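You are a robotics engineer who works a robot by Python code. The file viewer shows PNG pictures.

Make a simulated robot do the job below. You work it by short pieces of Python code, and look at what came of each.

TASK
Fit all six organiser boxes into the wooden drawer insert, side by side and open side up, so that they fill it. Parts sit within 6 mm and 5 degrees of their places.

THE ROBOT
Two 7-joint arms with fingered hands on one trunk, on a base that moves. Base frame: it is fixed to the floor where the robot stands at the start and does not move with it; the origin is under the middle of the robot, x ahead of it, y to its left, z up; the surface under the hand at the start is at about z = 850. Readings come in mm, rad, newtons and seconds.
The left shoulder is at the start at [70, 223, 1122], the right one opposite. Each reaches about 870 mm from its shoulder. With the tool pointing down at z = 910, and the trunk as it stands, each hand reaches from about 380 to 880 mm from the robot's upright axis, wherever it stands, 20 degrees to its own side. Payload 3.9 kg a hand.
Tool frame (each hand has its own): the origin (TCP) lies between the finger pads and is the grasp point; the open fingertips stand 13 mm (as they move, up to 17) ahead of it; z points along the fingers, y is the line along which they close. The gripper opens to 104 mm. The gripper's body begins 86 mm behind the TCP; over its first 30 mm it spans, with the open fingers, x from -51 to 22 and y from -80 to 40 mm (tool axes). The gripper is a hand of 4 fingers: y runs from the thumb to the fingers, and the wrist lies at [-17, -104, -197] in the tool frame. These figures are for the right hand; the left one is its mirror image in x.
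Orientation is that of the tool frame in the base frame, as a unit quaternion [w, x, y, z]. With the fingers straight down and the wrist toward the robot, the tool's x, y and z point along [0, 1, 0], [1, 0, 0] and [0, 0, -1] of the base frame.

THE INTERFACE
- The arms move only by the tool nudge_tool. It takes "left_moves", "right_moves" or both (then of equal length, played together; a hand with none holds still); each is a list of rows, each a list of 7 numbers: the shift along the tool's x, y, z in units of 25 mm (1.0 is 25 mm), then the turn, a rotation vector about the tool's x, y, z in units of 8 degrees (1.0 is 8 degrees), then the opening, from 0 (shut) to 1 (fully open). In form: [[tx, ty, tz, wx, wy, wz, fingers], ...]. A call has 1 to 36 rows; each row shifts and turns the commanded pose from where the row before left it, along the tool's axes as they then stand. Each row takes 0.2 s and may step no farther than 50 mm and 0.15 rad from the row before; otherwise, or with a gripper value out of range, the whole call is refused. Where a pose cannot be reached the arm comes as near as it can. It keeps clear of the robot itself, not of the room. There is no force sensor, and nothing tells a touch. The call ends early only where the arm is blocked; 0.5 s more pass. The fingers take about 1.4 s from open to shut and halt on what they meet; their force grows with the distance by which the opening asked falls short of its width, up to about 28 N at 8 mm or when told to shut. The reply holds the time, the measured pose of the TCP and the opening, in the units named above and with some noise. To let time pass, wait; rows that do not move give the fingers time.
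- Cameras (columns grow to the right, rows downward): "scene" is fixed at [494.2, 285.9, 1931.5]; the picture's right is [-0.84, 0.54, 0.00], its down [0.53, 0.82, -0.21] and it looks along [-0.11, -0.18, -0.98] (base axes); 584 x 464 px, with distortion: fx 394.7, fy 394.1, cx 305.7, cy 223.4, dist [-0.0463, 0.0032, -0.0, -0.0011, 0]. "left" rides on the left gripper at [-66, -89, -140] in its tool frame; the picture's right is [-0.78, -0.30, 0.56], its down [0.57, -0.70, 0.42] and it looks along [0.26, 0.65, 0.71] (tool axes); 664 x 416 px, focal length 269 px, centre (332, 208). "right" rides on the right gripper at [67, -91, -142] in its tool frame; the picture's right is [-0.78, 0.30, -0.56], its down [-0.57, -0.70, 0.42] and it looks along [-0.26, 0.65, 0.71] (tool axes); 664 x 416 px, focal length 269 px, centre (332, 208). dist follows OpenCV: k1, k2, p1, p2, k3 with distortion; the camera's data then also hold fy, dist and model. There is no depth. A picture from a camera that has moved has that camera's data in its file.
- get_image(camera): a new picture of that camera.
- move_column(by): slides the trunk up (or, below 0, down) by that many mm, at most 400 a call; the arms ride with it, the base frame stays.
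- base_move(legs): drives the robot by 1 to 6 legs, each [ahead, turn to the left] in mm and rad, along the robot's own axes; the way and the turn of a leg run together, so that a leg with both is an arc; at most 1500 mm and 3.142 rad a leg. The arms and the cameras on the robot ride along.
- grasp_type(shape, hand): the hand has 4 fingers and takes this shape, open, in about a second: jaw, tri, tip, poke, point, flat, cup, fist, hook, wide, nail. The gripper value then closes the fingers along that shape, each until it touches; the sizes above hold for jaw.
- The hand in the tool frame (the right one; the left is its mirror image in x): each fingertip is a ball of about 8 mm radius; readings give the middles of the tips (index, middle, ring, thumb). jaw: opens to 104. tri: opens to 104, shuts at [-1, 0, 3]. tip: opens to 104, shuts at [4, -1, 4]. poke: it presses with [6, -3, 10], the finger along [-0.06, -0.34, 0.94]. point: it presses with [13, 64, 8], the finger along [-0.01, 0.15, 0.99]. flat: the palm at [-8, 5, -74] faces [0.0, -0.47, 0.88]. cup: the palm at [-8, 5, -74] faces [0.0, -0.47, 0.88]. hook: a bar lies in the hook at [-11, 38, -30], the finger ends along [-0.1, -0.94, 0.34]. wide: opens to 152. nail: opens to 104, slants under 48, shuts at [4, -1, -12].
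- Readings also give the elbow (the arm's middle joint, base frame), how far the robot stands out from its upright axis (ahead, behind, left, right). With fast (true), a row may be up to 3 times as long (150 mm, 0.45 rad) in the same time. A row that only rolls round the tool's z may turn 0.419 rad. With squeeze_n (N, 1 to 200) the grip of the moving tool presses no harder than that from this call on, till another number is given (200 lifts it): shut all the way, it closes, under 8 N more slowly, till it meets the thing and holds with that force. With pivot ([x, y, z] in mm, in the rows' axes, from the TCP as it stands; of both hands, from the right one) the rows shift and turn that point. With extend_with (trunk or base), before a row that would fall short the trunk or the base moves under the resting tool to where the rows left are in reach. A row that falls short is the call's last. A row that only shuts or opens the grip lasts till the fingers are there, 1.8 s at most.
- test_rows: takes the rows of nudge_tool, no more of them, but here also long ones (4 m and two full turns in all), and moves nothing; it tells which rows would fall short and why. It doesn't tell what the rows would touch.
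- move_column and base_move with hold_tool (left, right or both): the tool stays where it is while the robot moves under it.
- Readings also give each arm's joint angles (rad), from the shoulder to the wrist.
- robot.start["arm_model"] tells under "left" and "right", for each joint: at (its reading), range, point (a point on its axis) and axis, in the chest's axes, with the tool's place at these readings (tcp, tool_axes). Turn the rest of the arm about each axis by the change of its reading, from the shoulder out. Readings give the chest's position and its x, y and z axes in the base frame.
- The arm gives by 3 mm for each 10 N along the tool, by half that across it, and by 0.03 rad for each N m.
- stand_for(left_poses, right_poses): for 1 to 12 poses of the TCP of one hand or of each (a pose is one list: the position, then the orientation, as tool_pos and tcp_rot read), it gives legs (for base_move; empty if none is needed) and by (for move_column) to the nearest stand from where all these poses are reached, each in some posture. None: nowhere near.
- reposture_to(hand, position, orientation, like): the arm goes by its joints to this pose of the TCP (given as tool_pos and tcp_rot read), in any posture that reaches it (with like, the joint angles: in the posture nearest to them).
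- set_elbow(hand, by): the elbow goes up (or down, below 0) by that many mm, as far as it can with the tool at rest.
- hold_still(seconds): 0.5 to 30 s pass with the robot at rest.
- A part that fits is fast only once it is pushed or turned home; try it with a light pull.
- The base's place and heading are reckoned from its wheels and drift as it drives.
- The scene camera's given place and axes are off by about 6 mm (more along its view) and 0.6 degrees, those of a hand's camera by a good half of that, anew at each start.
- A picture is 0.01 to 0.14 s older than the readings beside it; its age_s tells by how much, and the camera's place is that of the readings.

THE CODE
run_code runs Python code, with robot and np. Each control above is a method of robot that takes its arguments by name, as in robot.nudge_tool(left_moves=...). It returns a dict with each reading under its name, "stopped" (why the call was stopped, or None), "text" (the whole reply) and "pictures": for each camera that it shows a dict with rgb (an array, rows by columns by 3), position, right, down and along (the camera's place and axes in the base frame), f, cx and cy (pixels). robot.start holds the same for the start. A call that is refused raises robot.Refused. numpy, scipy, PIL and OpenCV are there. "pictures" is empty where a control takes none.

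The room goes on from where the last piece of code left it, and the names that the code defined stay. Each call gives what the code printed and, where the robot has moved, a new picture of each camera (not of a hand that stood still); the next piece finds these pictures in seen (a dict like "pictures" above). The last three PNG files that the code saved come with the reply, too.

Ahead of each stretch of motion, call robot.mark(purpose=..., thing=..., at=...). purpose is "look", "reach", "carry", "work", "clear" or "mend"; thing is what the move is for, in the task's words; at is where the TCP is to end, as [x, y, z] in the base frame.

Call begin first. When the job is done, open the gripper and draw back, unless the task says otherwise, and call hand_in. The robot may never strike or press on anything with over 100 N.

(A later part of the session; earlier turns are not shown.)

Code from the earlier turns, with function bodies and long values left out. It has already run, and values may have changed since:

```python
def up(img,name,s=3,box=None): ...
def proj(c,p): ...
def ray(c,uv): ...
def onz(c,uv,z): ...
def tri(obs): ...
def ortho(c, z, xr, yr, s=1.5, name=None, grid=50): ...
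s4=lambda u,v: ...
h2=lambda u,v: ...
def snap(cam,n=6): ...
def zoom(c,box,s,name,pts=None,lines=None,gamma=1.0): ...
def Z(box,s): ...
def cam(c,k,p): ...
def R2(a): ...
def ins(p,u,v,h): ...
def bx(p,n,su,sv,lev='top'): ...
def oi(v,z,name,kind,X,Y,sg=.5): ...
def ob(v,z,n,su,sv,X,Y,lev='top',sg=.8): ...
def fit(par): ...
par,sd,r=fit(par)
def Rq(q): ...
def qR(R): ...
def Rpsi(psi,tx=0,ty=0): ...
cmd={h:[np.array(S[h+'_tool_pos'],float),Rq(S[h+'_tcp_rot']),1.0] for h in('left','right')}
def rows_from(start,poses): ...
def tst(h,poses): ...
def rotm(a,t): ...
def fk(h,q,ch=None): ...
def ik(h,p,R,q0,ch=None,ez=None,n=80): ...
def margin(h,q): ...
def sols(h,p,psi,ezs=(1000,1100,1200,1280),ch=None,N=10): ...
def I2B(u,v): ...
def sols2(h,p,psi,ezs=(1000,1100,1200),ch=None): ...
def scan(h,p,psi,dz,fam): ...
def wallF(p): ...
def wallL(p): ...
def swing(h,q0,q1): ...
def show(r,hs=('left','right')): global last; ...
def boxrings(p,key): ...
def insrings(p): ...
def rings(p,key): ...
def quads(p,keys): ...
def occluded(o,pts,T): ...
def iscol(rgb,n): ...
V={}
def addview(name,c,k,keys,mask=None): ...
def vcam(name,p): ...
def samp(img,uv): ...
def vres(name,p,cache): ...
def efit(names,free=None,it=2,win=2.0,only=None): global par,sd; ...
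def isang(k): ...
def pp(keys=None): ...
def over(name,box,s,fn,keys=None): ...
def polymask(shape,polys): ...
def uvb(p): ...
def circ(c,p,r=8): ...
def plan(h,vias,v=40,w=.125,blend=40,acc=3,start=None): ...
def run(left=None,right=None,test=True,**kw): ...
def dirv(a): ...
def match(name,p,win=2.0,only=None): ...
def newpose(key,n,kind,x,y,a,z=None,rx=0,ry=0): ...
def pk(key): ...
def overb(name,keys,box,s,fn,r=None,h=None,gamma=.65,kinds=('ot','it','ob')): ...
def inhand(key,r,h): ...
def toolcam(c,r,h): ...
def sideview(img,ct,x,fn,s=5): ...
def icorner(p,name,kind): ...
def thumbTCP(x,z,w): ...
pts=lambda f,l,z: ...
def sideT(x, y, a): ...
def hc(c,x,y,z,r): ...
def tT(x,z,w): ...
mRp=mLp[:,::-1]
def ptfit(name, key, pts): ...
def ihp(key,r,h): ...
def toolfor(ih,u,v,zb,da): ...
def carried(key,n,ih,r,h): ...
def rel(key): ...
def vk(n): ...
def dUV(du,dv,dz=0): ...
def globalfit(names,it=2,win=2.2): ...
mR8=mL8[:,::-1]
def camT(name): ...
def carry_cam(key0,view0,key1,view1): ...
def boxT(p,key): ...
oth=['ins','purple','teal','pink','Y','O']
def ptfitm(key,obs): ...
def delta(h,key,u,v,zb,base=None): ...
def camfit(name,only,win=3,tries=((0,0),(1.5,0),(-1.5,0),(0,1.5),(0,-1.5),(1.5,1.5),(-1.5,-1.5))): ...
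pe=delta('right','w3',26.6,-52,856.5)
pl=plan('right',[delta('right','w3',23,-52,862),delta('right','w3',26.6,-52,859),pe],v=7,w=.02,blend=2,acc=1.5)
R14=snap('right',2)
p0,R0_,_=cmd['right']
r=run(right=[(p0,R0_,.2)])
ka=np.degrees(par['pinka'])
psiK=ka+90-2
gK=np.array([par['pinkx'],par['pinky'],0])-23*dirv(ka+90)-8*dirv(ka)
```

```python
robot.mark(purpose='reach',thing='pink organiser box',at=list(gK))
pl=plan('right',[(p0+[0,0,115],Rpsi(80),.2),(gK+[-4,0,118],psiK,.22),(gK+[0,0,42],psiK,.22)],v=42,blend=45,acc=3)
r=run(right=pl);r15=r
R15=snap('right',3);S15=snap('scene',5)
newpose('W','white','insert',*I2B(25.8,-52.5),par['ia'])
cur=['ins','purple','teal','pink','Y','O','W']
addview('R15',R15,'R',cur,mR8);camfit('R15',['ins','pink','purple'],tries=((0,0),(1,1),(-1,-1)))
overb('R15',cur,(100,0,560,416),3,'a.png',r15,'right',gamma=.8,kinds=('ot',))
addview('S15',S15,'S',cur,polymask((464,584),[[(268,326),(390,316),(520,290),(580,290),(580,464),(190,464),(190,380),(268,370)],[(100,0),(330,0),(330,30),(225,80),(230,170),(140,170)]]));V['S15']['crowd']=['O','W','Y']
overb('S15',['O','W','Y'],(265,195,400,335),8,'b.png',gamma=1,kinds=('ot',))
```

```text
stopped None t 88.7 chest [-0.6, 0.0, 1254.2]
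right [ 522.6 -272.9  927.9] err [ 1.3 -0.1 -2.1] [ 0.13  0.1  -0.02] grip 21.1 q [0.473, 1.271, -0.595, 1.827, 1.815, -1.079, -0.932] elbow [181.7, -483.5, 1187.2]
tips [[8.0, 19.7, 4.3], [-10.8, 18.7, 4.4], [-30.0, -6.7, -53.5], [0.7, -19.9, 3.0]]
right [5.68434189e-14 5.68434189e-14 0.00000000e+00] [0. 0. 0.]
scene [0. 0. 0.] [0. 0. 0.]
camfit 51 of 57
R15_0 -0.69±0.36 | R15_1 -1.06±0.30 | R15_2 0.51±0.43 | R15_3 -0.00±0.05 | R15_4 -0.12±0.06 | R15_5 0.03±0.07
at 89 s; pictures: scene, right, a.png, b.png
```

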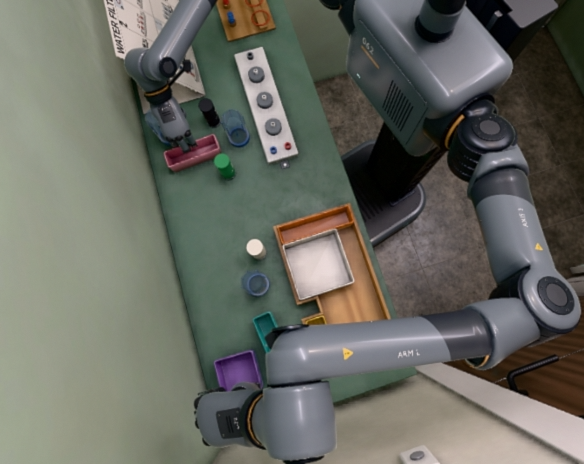

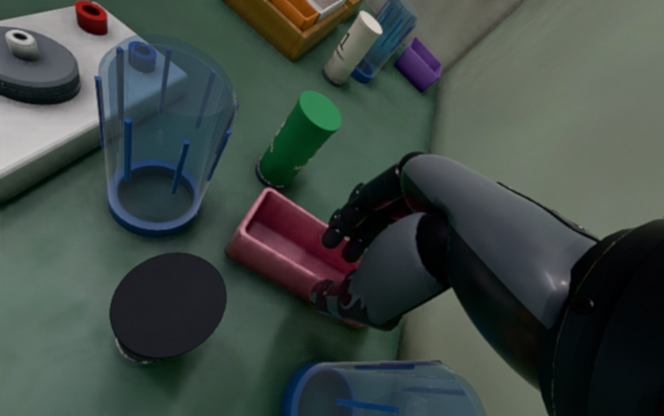

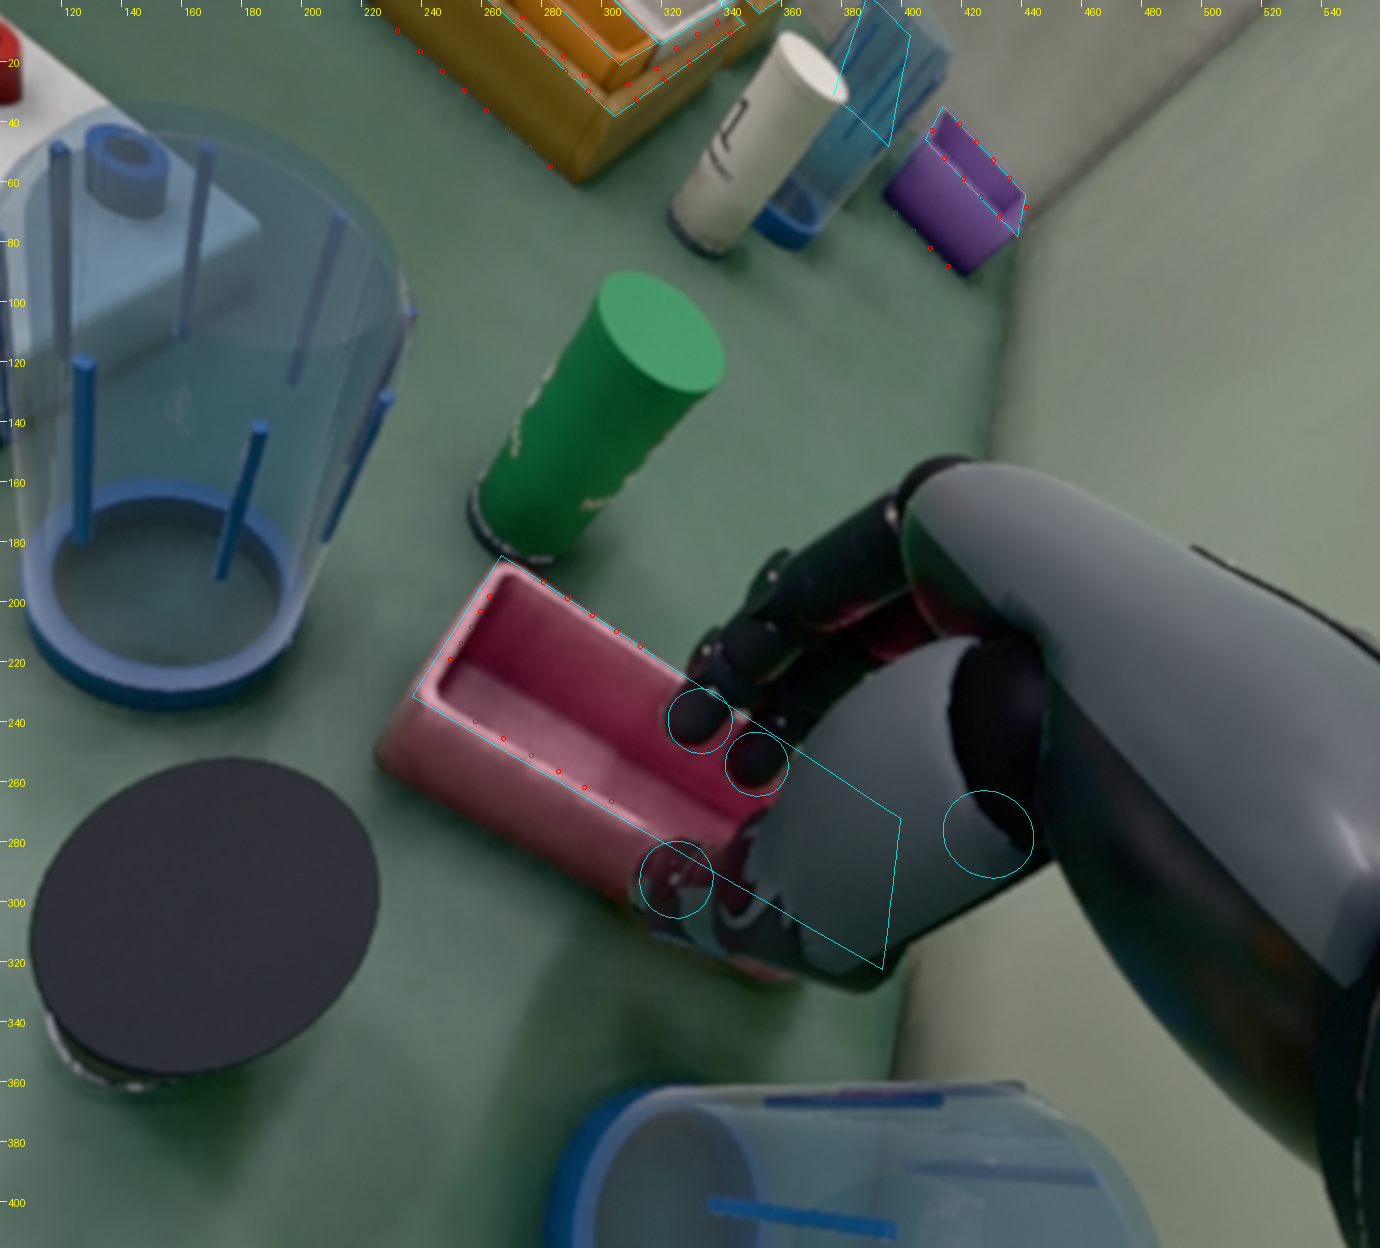

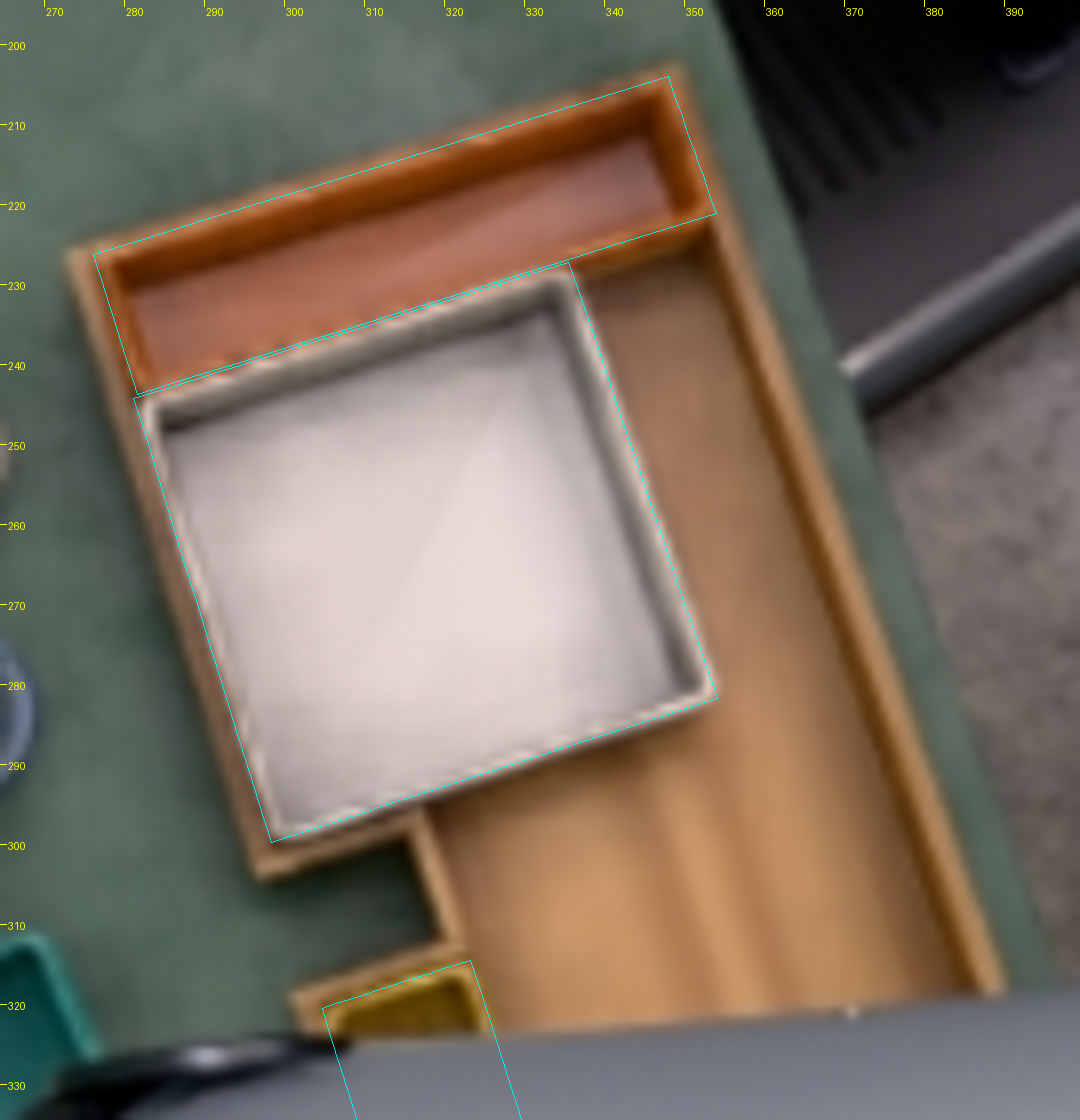

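```python
c=vcam('R15',par)
zoom(R15,(250,230,540,416),5,'a.png',None,[hc(c,564,-349,851,30),hc(c,564,-349,861,30),hc(c,564,-349,970,27),hc(c,564,-349,950,29)],gamma=.6)
Rt=Rq(r15['right_tcp_rot']);print('glass in tool',Rt.inv().apply(np.array([564,-349,970])-gK))
ctR=toolcam(c,r15,'right')
for uv in[(396,328),(385,330),(402,314)]:
    d=ray(ctR,uv);print(uv,[(ctR['position']+d*(zz-ctR['position'][2])/d[2]).round() for zz in(-40,-50,-60,-70)])
```

```text
glass in tool [-58.91948982 -64.17586926 -82.24369702]
(396, 328) [array([-24., -37., -40.]), array([-15., -42., -50.]), array([ -6., -47., -60.]), array([  3., -52., -70.])]
(385, 330) [array([-17., -41., -40.]), array([ -9., -46., -50.]), array([ -0., -51., -60.]), array([  8., -55., -70.])]
(402, 314) [array([-27., -28., -40.]), array([-17., -34., -50.]), array([ -8., -40., -60.]), array([  1., -46., -70.])]
at 89 s; pictures: a.png
```

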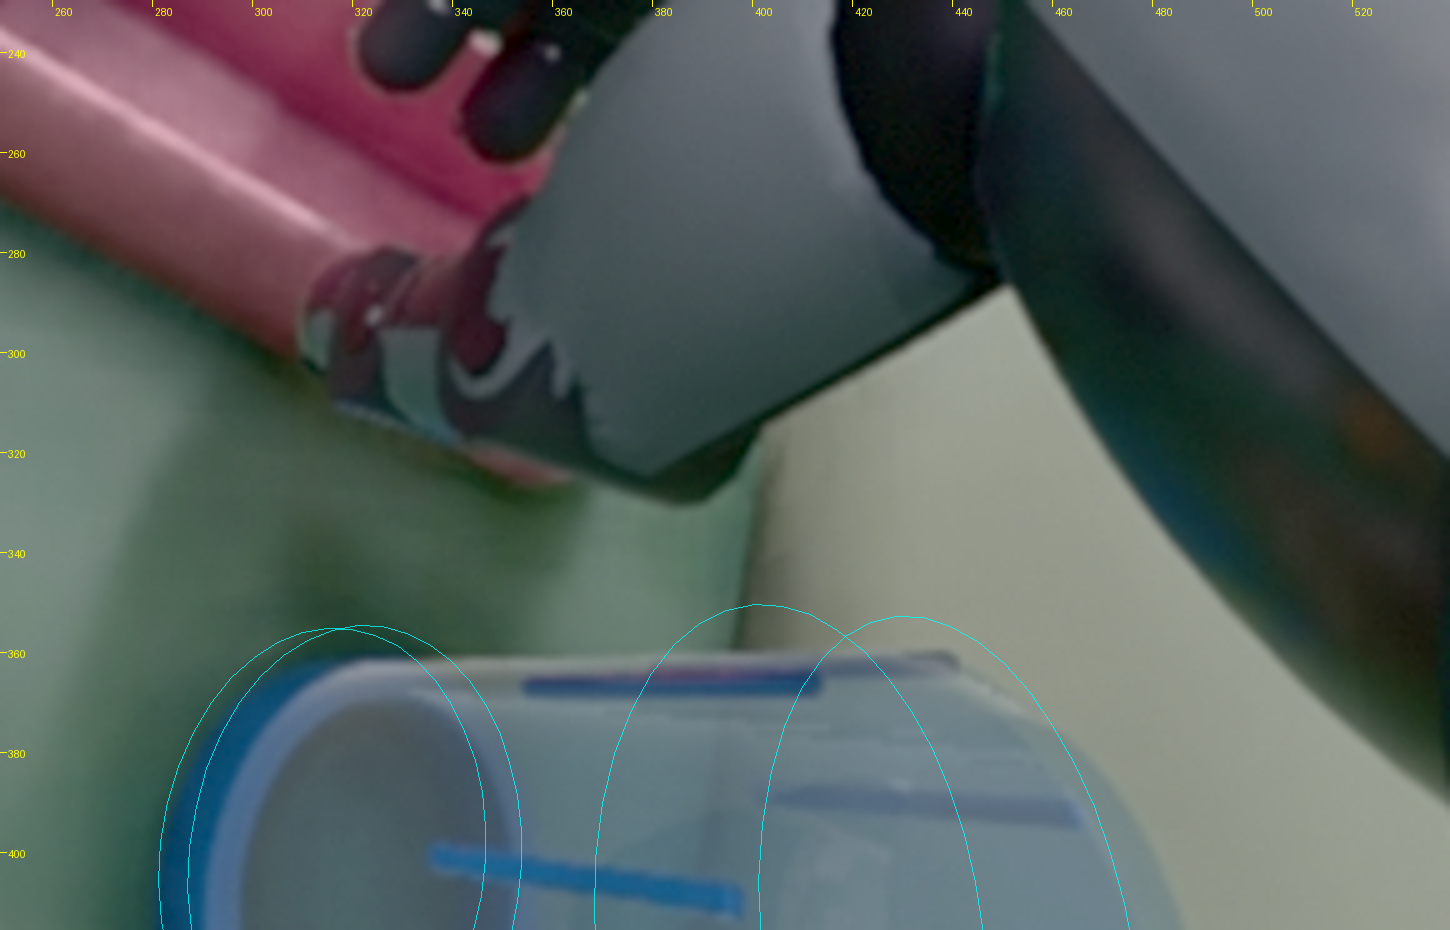

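```python
gK[2]=889
r=run(right=plan('right',[(gK,psiK,.22)],v=14,acc=1.5))
assert r['stopped'] is None and abs(r['right_tool_pos'][2]-889)<4.5
r=run(right=[(gK,Rpsi(psiK),0.)],squeeze_n=20)
robot.mark(purpose='carry',thing='pink organiser box',at=list(np.r_[I2B(-33,127),895]))
r=run(right=plan('right',[(gK+[0,0,35],psiK,0)],v=13,acc=2));r16=r
R16=snap('right',3);S16=snap('scene',4)
oth=['ins','purple','teal','Y','O','W']
newpose('k1','pink','free',par['pinkx'],par['pinky'],par['pinka'],par['z0']+35)
addview('R16',R16,'R',oth+['k1'],mRp|mR8)
overb('R16',['k1'],(200,130,460,360),5,'a.png',r16,'right',gamma=.7)
zoom(S16,(140,100,250,190),9,'b.png')
```

```text
stopped None t 89.9 chest [-0.5, 0.0, 1254.2]
right [ 522.2 -273.8  889.4] err [ 0.9 -1.   0.4] [ 0.01  0.11 -0.02] grip 21.1 q [0.45, 1.204, -0.637, 1.766, 1.765, -1.042, -0.981] elbow [188.5, -476.7, 1166.4]
tips [[8.0, 19.7, 4.3], [-10.8, 18.7, 4.4], [-30.0, -6.7, -53.5], [0.7, -19.9, 3.0]]
stopped None t 91.2 chest [-0.6, 0.0, 1254.1]
right [ 522.  -273.7  889.7] err [ 0.7 -0.9  0.7] [ 0.01  0.11 -0.02] grip 0.0 q [0.449, 1.206, -0.637, 1.768, 1.765, -1.042, -0.981] elbow [188.5, -476.7, 1166.4]
tips [[7.0, 5.6, 3.8], [-11.1, 6.8, 3.9], [-30.1, -6.6, -55.5], [-0.5, -8.1, 3.5]]
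stopped None t 92.4 chest [-0.5, -0.1, 1254.1]
right [ 520.2 -272.9  922.4] err [-1.1 -0.1 -1.6] [ 0.01  0.11 -0.02] grip 0.0 q [0.456, 1.262, -0.59, 1.827, 1.799, -1.075, -0.935] elbow [181.8, -482.8, 1181.9]
tips [[7.0, 5.6, 3.8], [-11.3, 6.8, 2.7], [-30.8, -5.2, -63.9], [-1.7, -6.7, 3.3]]
right [0. 0. 0.] [0. 0. 0.]
scene [0. 0. 0.] [0. 0. 0.]
at 92 s; pictures: scene, right, a.png, b.png
```

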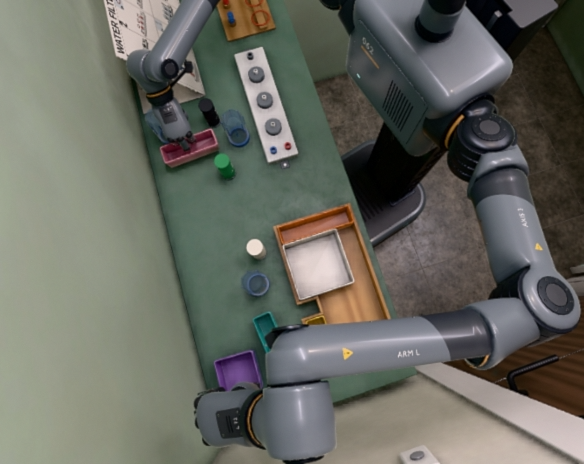

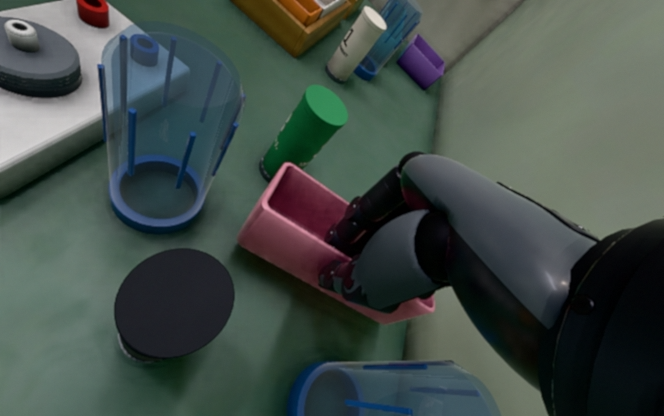

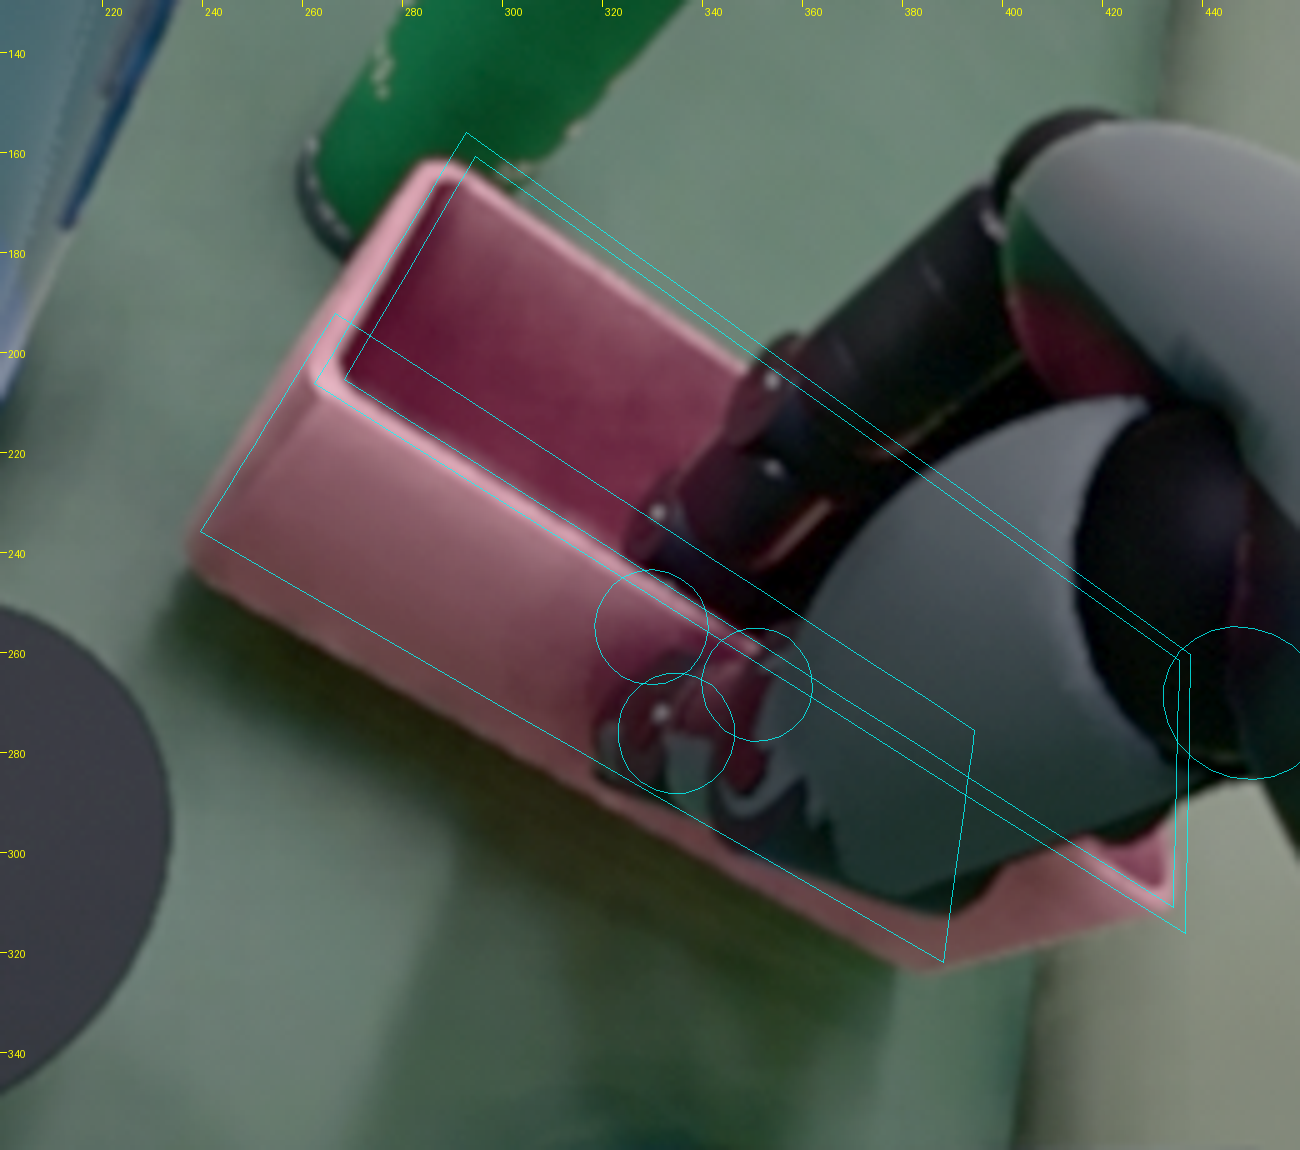

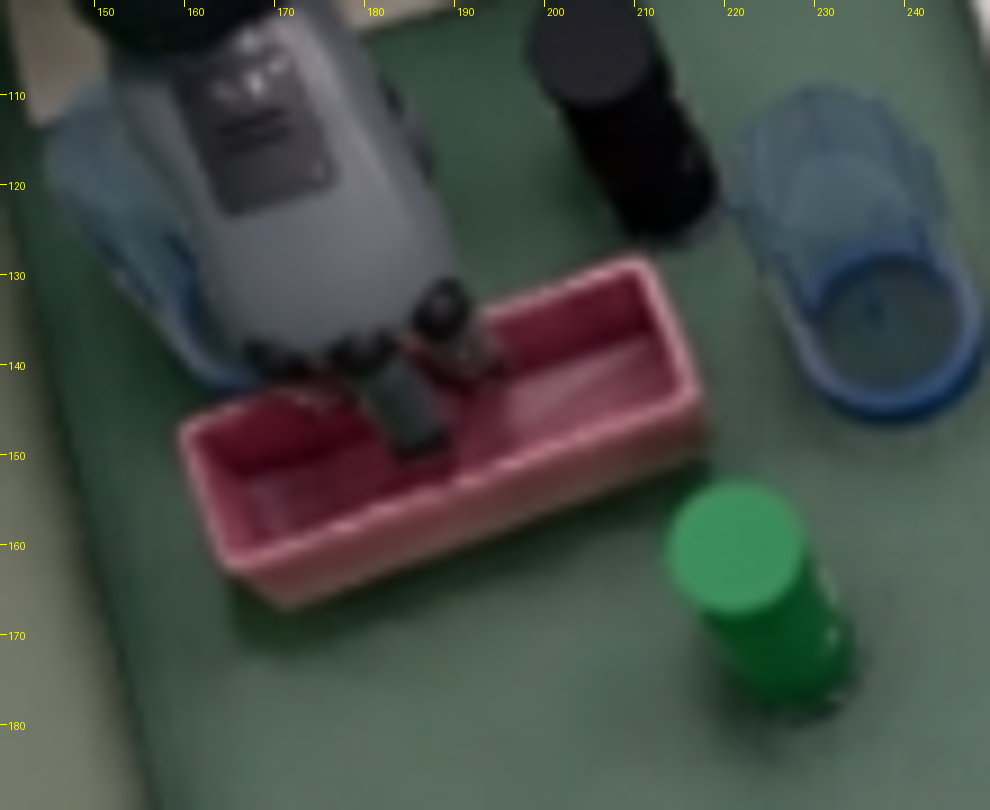

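```python
addview('S16',S16,'S',oth+['k1'],polymask((464,584),[[(140,60),(190,60),(196,142),(188,153),(178,150),(160,143)]]))
camfit('R16',['ins','purple'],tries=((0,0),))
z=Z((200,130),5);zs=Z((140,100),9)
ptfitm('k1',[('R16',[((0,1),'ot',z(520,197)),((0,1),'ot',z(720,340)),((1,2),'it',z(425,213)),((1,2),'it',z(360,325)),((2,3),'it',z(400,420)),((2,3),'it',z(600,540)),((2,3),'ob',z(260,618)),((2,3),'ob',z(850,938)),((3,0),'ot',z(1178,860))]),
 ('S16',[((0,1),'mid',zs(300,538)),((0,1),'mid',zs(640,418)),((1,2),'mid',zs(668,330)),((3,0),'mid',zs(205,500)),((2,3),'mid',zs(570,287)),((2,3),'mid',zs(220,412))])])
efit(['R16','S16'],pk('k1'),it=2,win=1.5,only=['k1']);ihK=ihp('k1',r16,'right');rel('k1')
overb('R16',['k1'],(200,130,460,360),4,'a.png',r16,'right',gamma=.7)
```

```text
camfit 31 of 35
R16_0 0.26±0.45 | R16_1 0.07±0.45 | R16_2 0.20±0.48 | R16_3 -0.07±0.05 | R16_4 0.07±0.06 | R16_5 0.08±0.09
ptfit [ 1.2  0.7 -0.4  0.3  0.6 -0.1  1.3  0.3 -0.   0.   1.   0.1 -0.2 -1.1
 -0.3]
n {'R16': 21, 'S16': 9} med [0.53, 0.66]
k1 in hand [-6.1 18.6 39.8] up [-0.011  0.109 -0.994] tilt about x 6.3 about y -0.6 yaw -3.4
k1 centre uv [ 260.6 -462.6] z 882.5 up(uv) [0.6 6.3] yaw 4.99
   ob [(331.4, -433.5, 878.6), (185.7, -446.2, 881.5), (189.8, -491.7, 886.5), (335.5, -479.0, 883.6)]
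   ot [(333.2, -426.5, 927.9), (184.7, -439.4, 930.9), (189.0, -487.8, 936.2), (337.5, -474.8, 933.2)]
at 92 s; pictures: a.png
```

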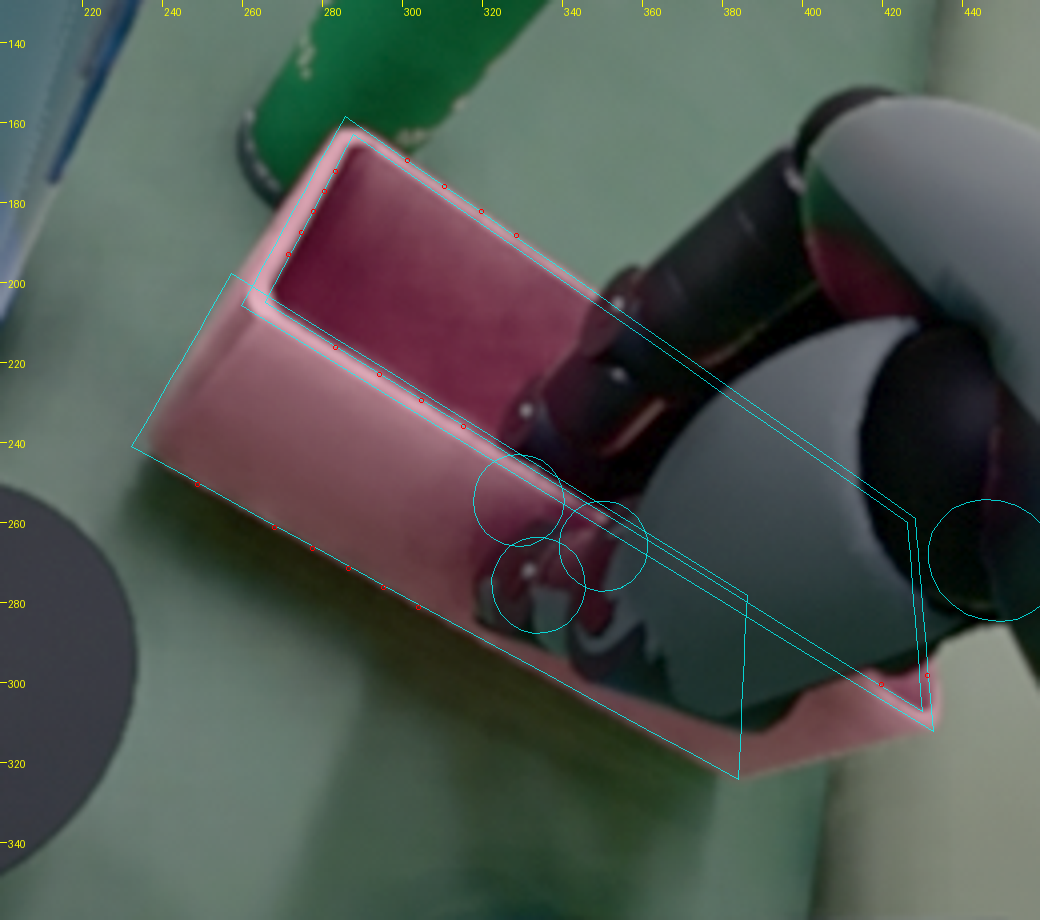

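```python
ptfitm('k1',[('R16',[((0,1),'ot',z(520,197)),((0,1),'ot',z(720,340)),((1,2),'it',z(425,213)),((1,2),'it',z(360,325)),((2,3),'it',z(400,420)),((2,3),'it',z(600,540)),((2,3),'ob',z(260,618)),((2,3),'ob',z(850,938)),((3,0),'ot',z(1178,860)),((3,0),'ot',z(1178,880))]),
 ('S16',[((0,1),'mid',zs(300,538)),((0,1),'mid',zs(640,418)),((1,2),'mid',zs(668,330)),((3,0),'mid',zs(205,500)),((2,3),'mid',zs(570,287)),((2,3),'mid',zs(220,412))])])
ihK=ihp('k1',r16,'right')
pa,Ra=toolfor(ihK,250,-445,1005,3)
pb,Rb=toolfor(ihK,-25,115,1028,0)
pl=plan('right',[(cmd['right'][0]+[0,2,60],psiK,0),(pa,Ra,0),(pb,Rb,0)],v=40,blend=45,acc=4)
print(len(pl))
r=run(right=pl)
if r and r['stopped'] is None:
    r=robot.move_column(by=-110)
    for h in cmd: cmd[h][0]=cmd[h][0]+[0,0,-110]
    show(r)
    pT,RT=toolfor(ihK,-25,146,914,0);pF,RF=toolfor(ihK,-25,152,856,0)
    print(tst('right',[(pT,RT,0),(pF,RF,0)])['text'])
```

```text
ptfit [ 1.2  0.7 -0.4  0.3  0.6 -0.2  1.3  0.2  0.2 -0.2 -0.   1.   0.1 -0.2
 -1.1 -0.3]
k1 in hand [-7.  17.6 38. ] up [ 0.     0.115 -0.993] tilt about x 6.6 about y 0.0 yaw -2.9
22
stopped None t 97.3 chest [0.5, 0.7, 1256.0]
right [ 387.2  358.5 1063.4] err [-2.6  1.6 -0.3] [ 0.13 -0.07  0.19] grip 0.0 q [1.361, -0.037, -1.22, 1.538, 0.866, -1.028, 0.609] elbow [350.7, -110.9, 1193.5]
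tips [[7.0, 5.6, 3.8], [-11.3, 6.8, 2.7], [-29.6, -4.1, -64.3], [-0.7, -7.3, 2.6]]
stopped None t 99.2 chest [0.2, -0.1, 1146.5]
left [ 657.7  331.8 1171.2] err [-2.3  1.8  1.2] [ 0.02  0.16 -0.02] grip 26.0 q [1.667, 1.443, -1.269, 1.532, 1.752, -1.199, 0.209] elbow [233.0, 452.9, 1266.3]
right [386.2 357.9 954.4] err [-3.6  1.   0.7] [ 0.23 -0.19  0.06] grip 0.0 q [1.36, -0.033, -1.223, 1.543, 0.864, -1.025, 0.611] elbow [351.3, -114.2, 1082.9]
every row is in reach
right fingertips at the last pose, as now bent (base frame): [[392.0, 402.0, 888.0], [410.0, 398.0, 889.0], [422.0, 374.0, 955.0], [395.0, 388.0, 887.0]]
at 99 s; pictures: scene, right, left
```

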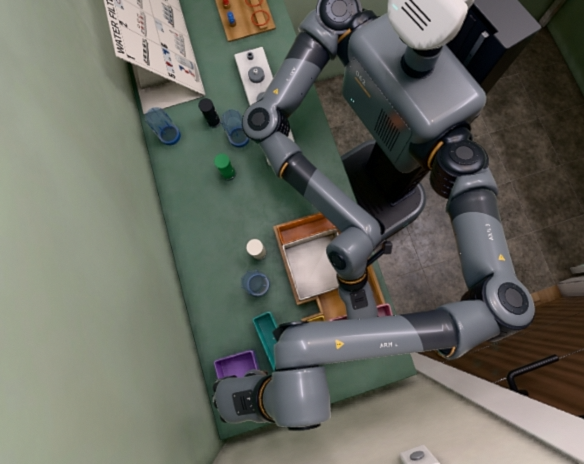

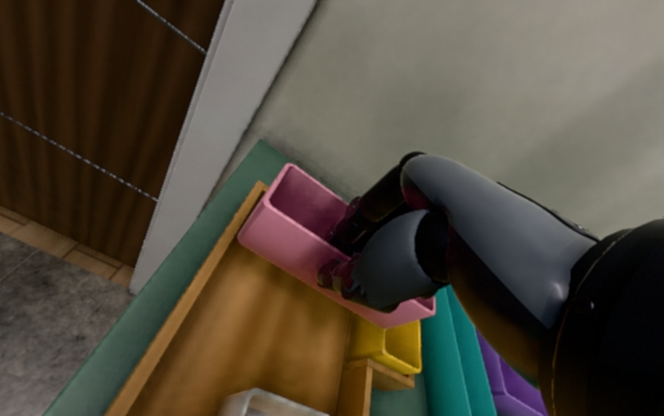

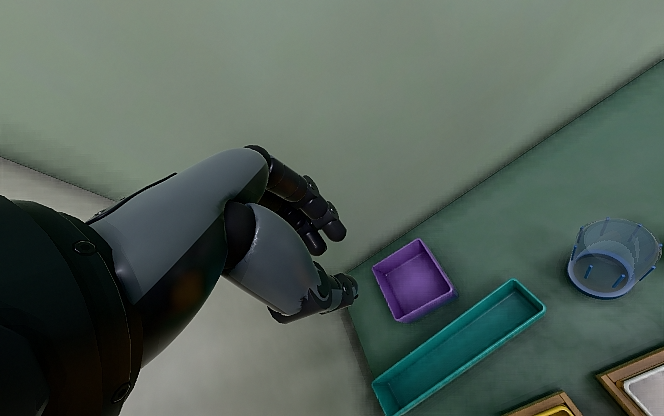

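```python
r17=r
R17=snap('right',3);S17=snap('scene',4)
addview('R17',R17,'R',oth+['k2'],mRp|mR8);carry_cam('k1','R16','k2','R17');camfit('R17',['ins','teal','purple']);carry_cam('k1','R16','k2','R17');rel('k2')
overb('R17',['k2','ins','Y','W'],(160,130,480,416),5,'a.png',gamma=.7,kinds=('ot','it'))
zoom(R17,(200,130,460,400),5,'b.png',gamma=.7)
```

```text
right [0. 0. 0.] [0. 0. 0.]
scene [0. 0. 0.] [0. 0. 0.]
camfit 50 of 51
R17_0 0.31±0.33 | R17_1 -0.33±0.41 | R17_2 0.50±0.44 | R17_3 0.14±0.08 | R17_4 -0.06±0.07 | R17_5 -0.00±0.09
k2 centre uv [-27.3 116.8] z 917.8 up(uv) [-0.  -0.4] yaw 0.29
   ob [(45.8, 140.1, 918.0), (-100.5, 139.4, 917.9), (-100.3, 93.4, 917.5), (46.0, 94.1, 917.7)]
   ot [(47.1, 141.2, 967.8), (-102.0, 140.5, 967.7), (-101.7, 91.6, 967.3), (47.4, 92.4, 967.5)]
at 99 s; pictures: a.png, b.png
```

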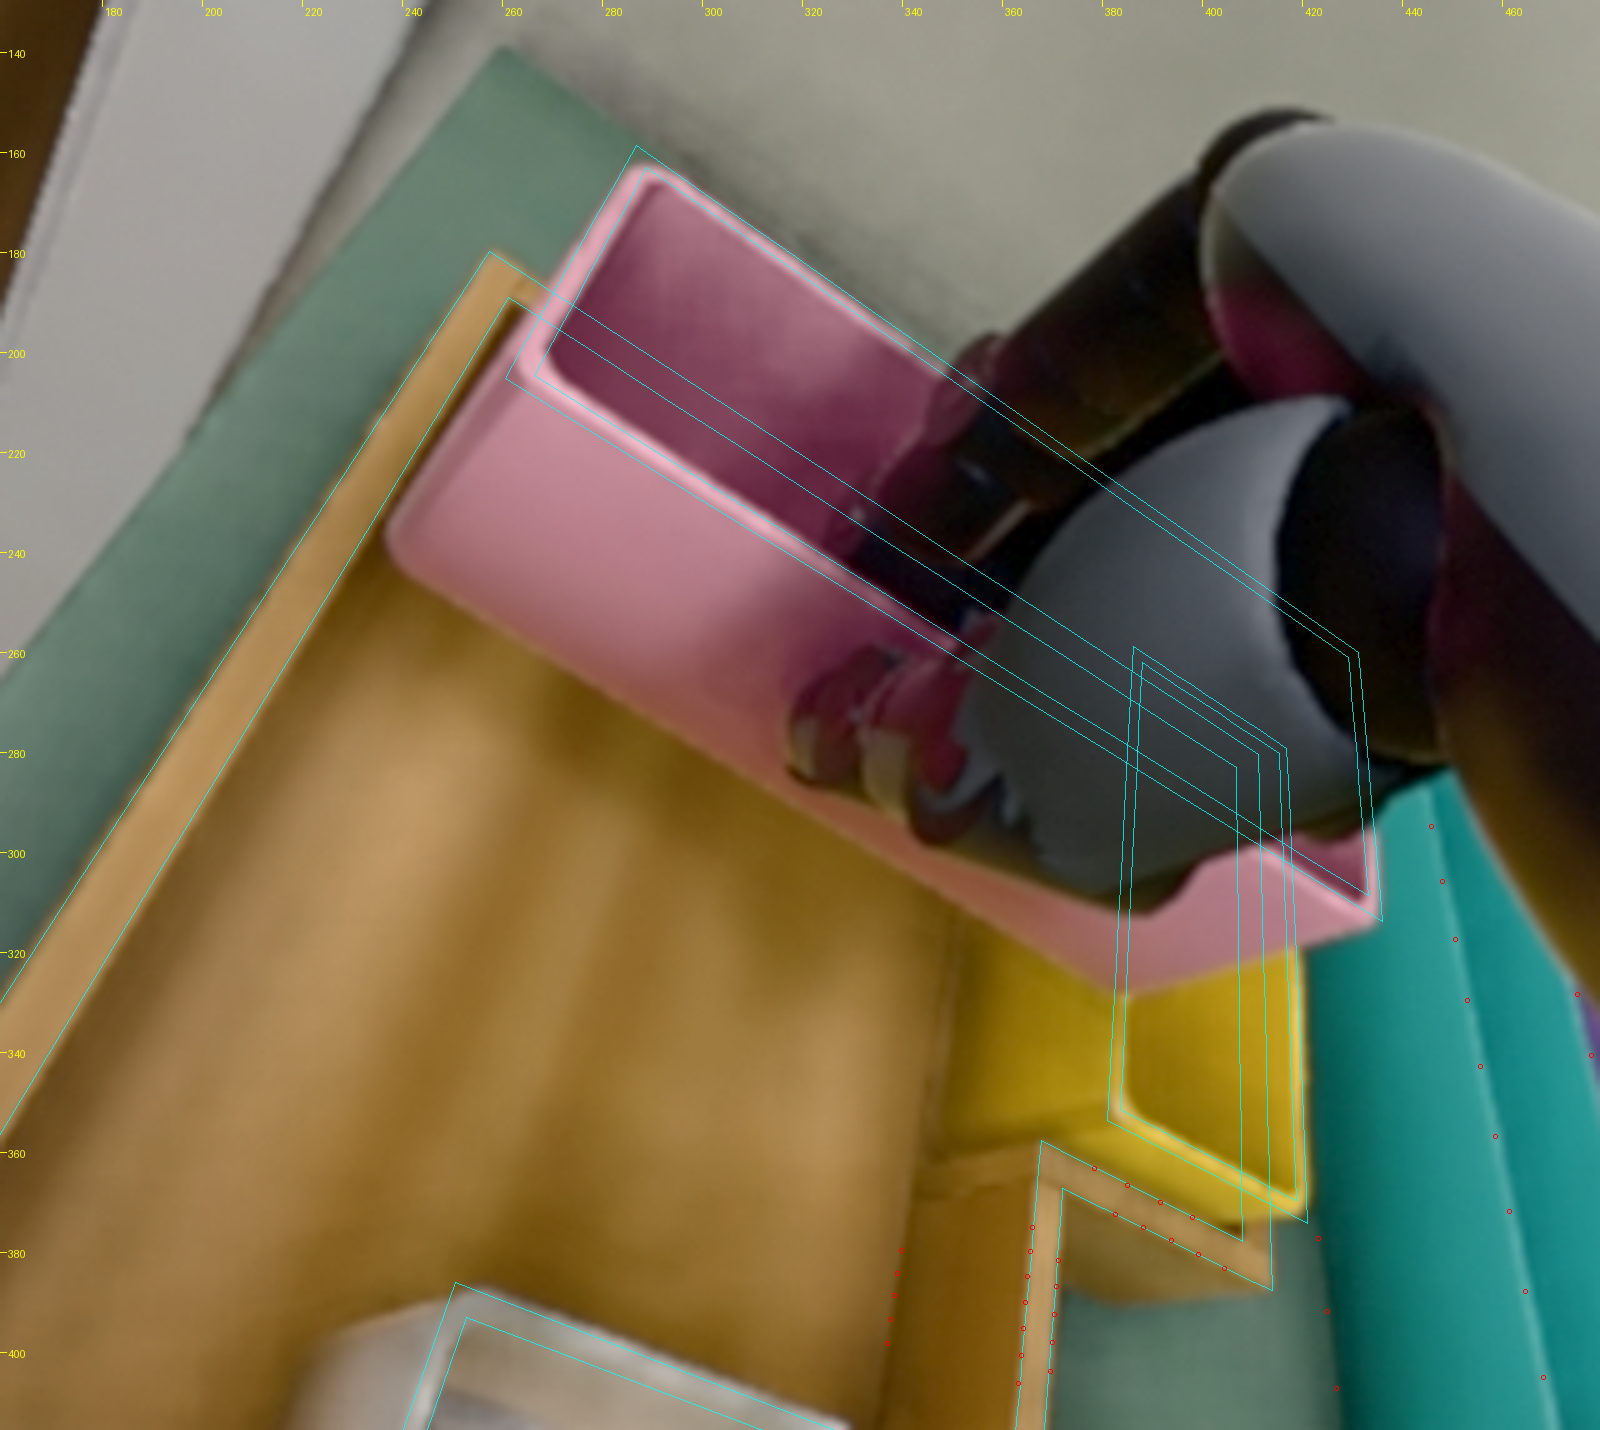

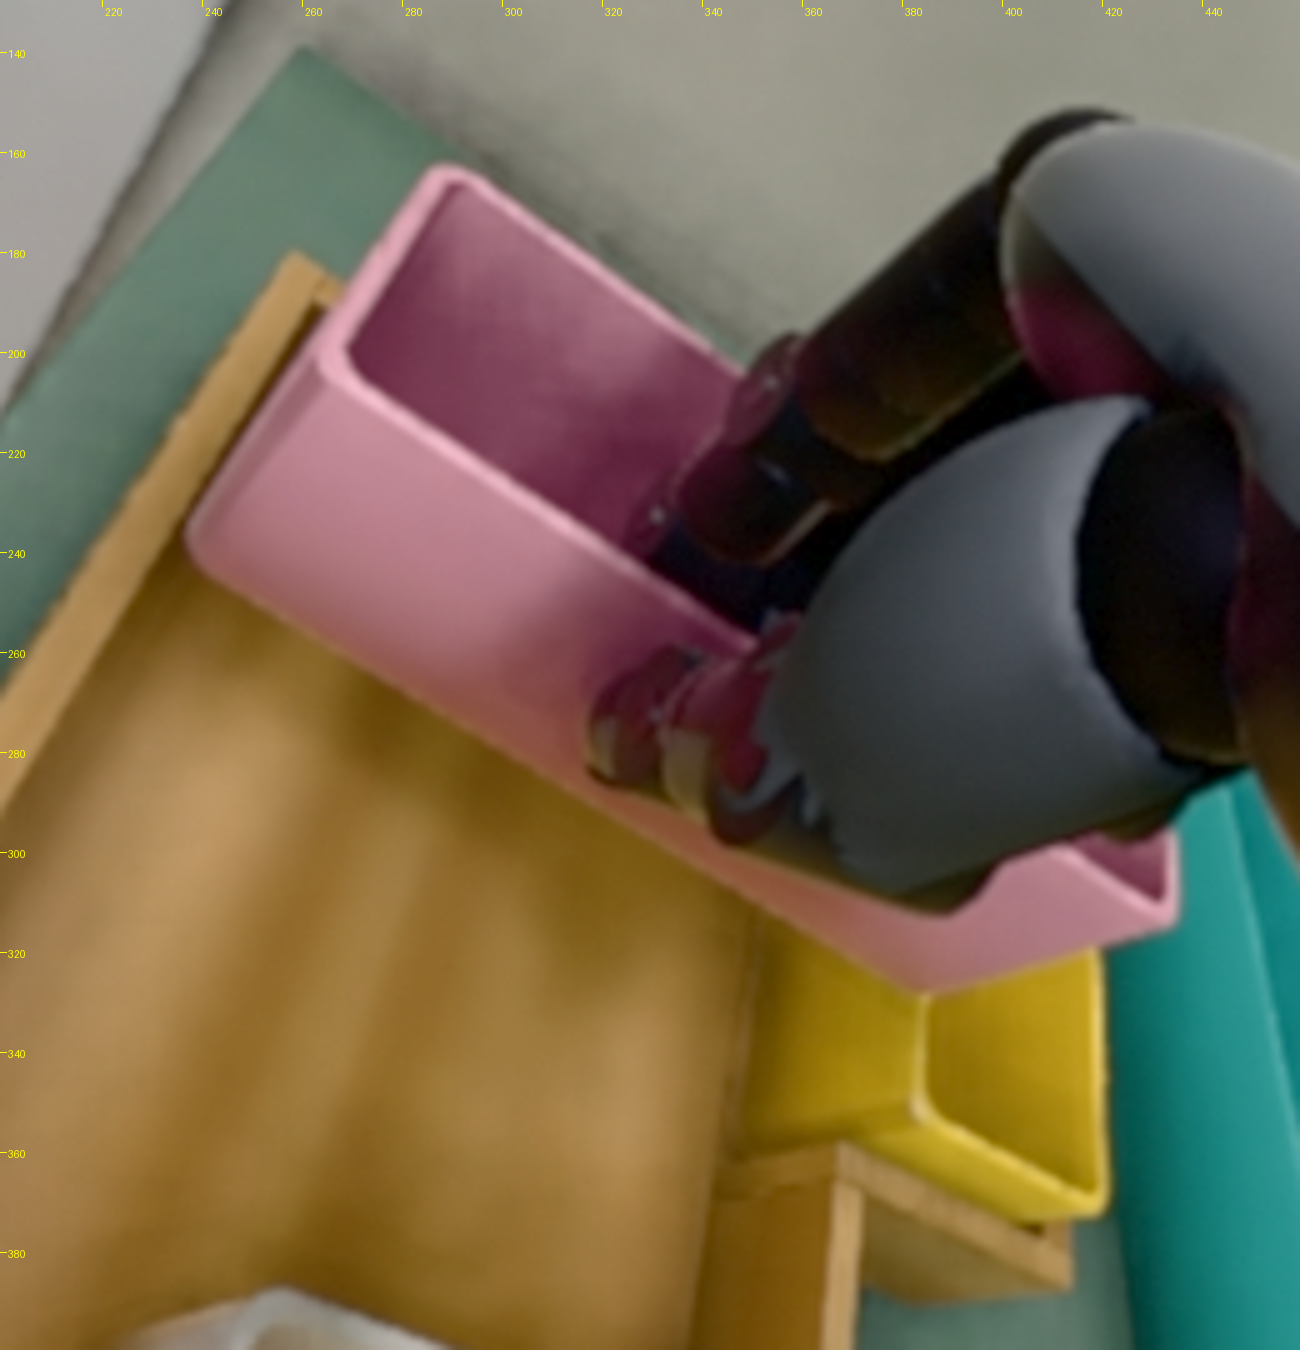

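```python
z=Z((200,130),5)
ptfitm('k2',[('R17',[((0,1),'ot',z(520,202)),((0,1),'ot',z(720,352)),((1,2),'it',z(428,218)),((1,2),'it',z(360,328)),((2,3),'it',z(400,408)),((2,3),'it',z(600,537)),((2,3),'it',z(1120,873)),((2,3),'ob',z(260,603)),((2,3),'ob',z(850,955)),((3,0),'ot',z(1178,860)),((3,0),'ot',z(1179,890)),((1,2),'ob',z(200,508))])]);rel('k2')
efit(['R17'],pk('k2'),it=2,win=1.0,only=['k2']);ihp('k2',r17,'right');rel('k2')
V['R17']['crowd']=['Y','W']
efit(['R17'],pk('Y'),it=2,win=1.5,only=['Y']);rel('Y')
overb('R17',['k2','Y'],(200,130,460,400),5,'a.png',gamma=.7)
```

```text
ptfit [ 0.3 -0.5 -0.4 -0.   0.5  0.1 -0.7 -0.5  0.5  0.2 -0.1  0.5]
k2 centre uv [-26.4 115.9] z 917.0 up(uv) [-0.4  0.7] yaw -1.56
   ob [(47.3, 136.9, 917.2), (-98.9, 140.9, 916.3), (-100.2, 94.9, 916.8), (46.0, 90.9, 917.8)]
   ot [(48.4, 138.9, 967.0), (-100.6, 142.9, 966.0), (-101.9, 94.1, 966.6), (47.1, 90.1, 967.6)]
n {'R17': 15} med [0.07]
k2 in hand [-9.7 18.  40. ] up [ 0.014  0.128 -0.992] tilt about x 7.4 about y 0.8 yaw -0.7
k2 centre uv [-26.  115.8] z 916.8 up(uv) [-0.9  0.5] yaw -2.23
   ob [(47.9, 135.9, 917.8), (-98.2, 141.6, 915.5), (-100.0, 95.6, 915.9), (46.2, 90.0, 918.2)]
   ot [(48.6, 137.7, 967.6), (-100.3, 143.5, 965.2), (-102.2, 94.8, 965.7), (46.7, 89.0, 968.0)]
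n {'R17': 10} med [0.22]
Y centre uv [ 76.9 125.8] z 856.6 up(uv) [0. 0.] yaw -0.9
   ob [(54.6, 174.2, 856.6), (53.1, 78.1, 856.6), (99.1, 77.3, 856.6), (100.6, 173.5, 856.6)]
   ot [(53.3, 175.6, 906.4), (51.7, 76.7, 906.4), (100.5, 75.9, 906.4), (102.1, 174.8, 906.4)]
at 99 s; pictures: a.png
```

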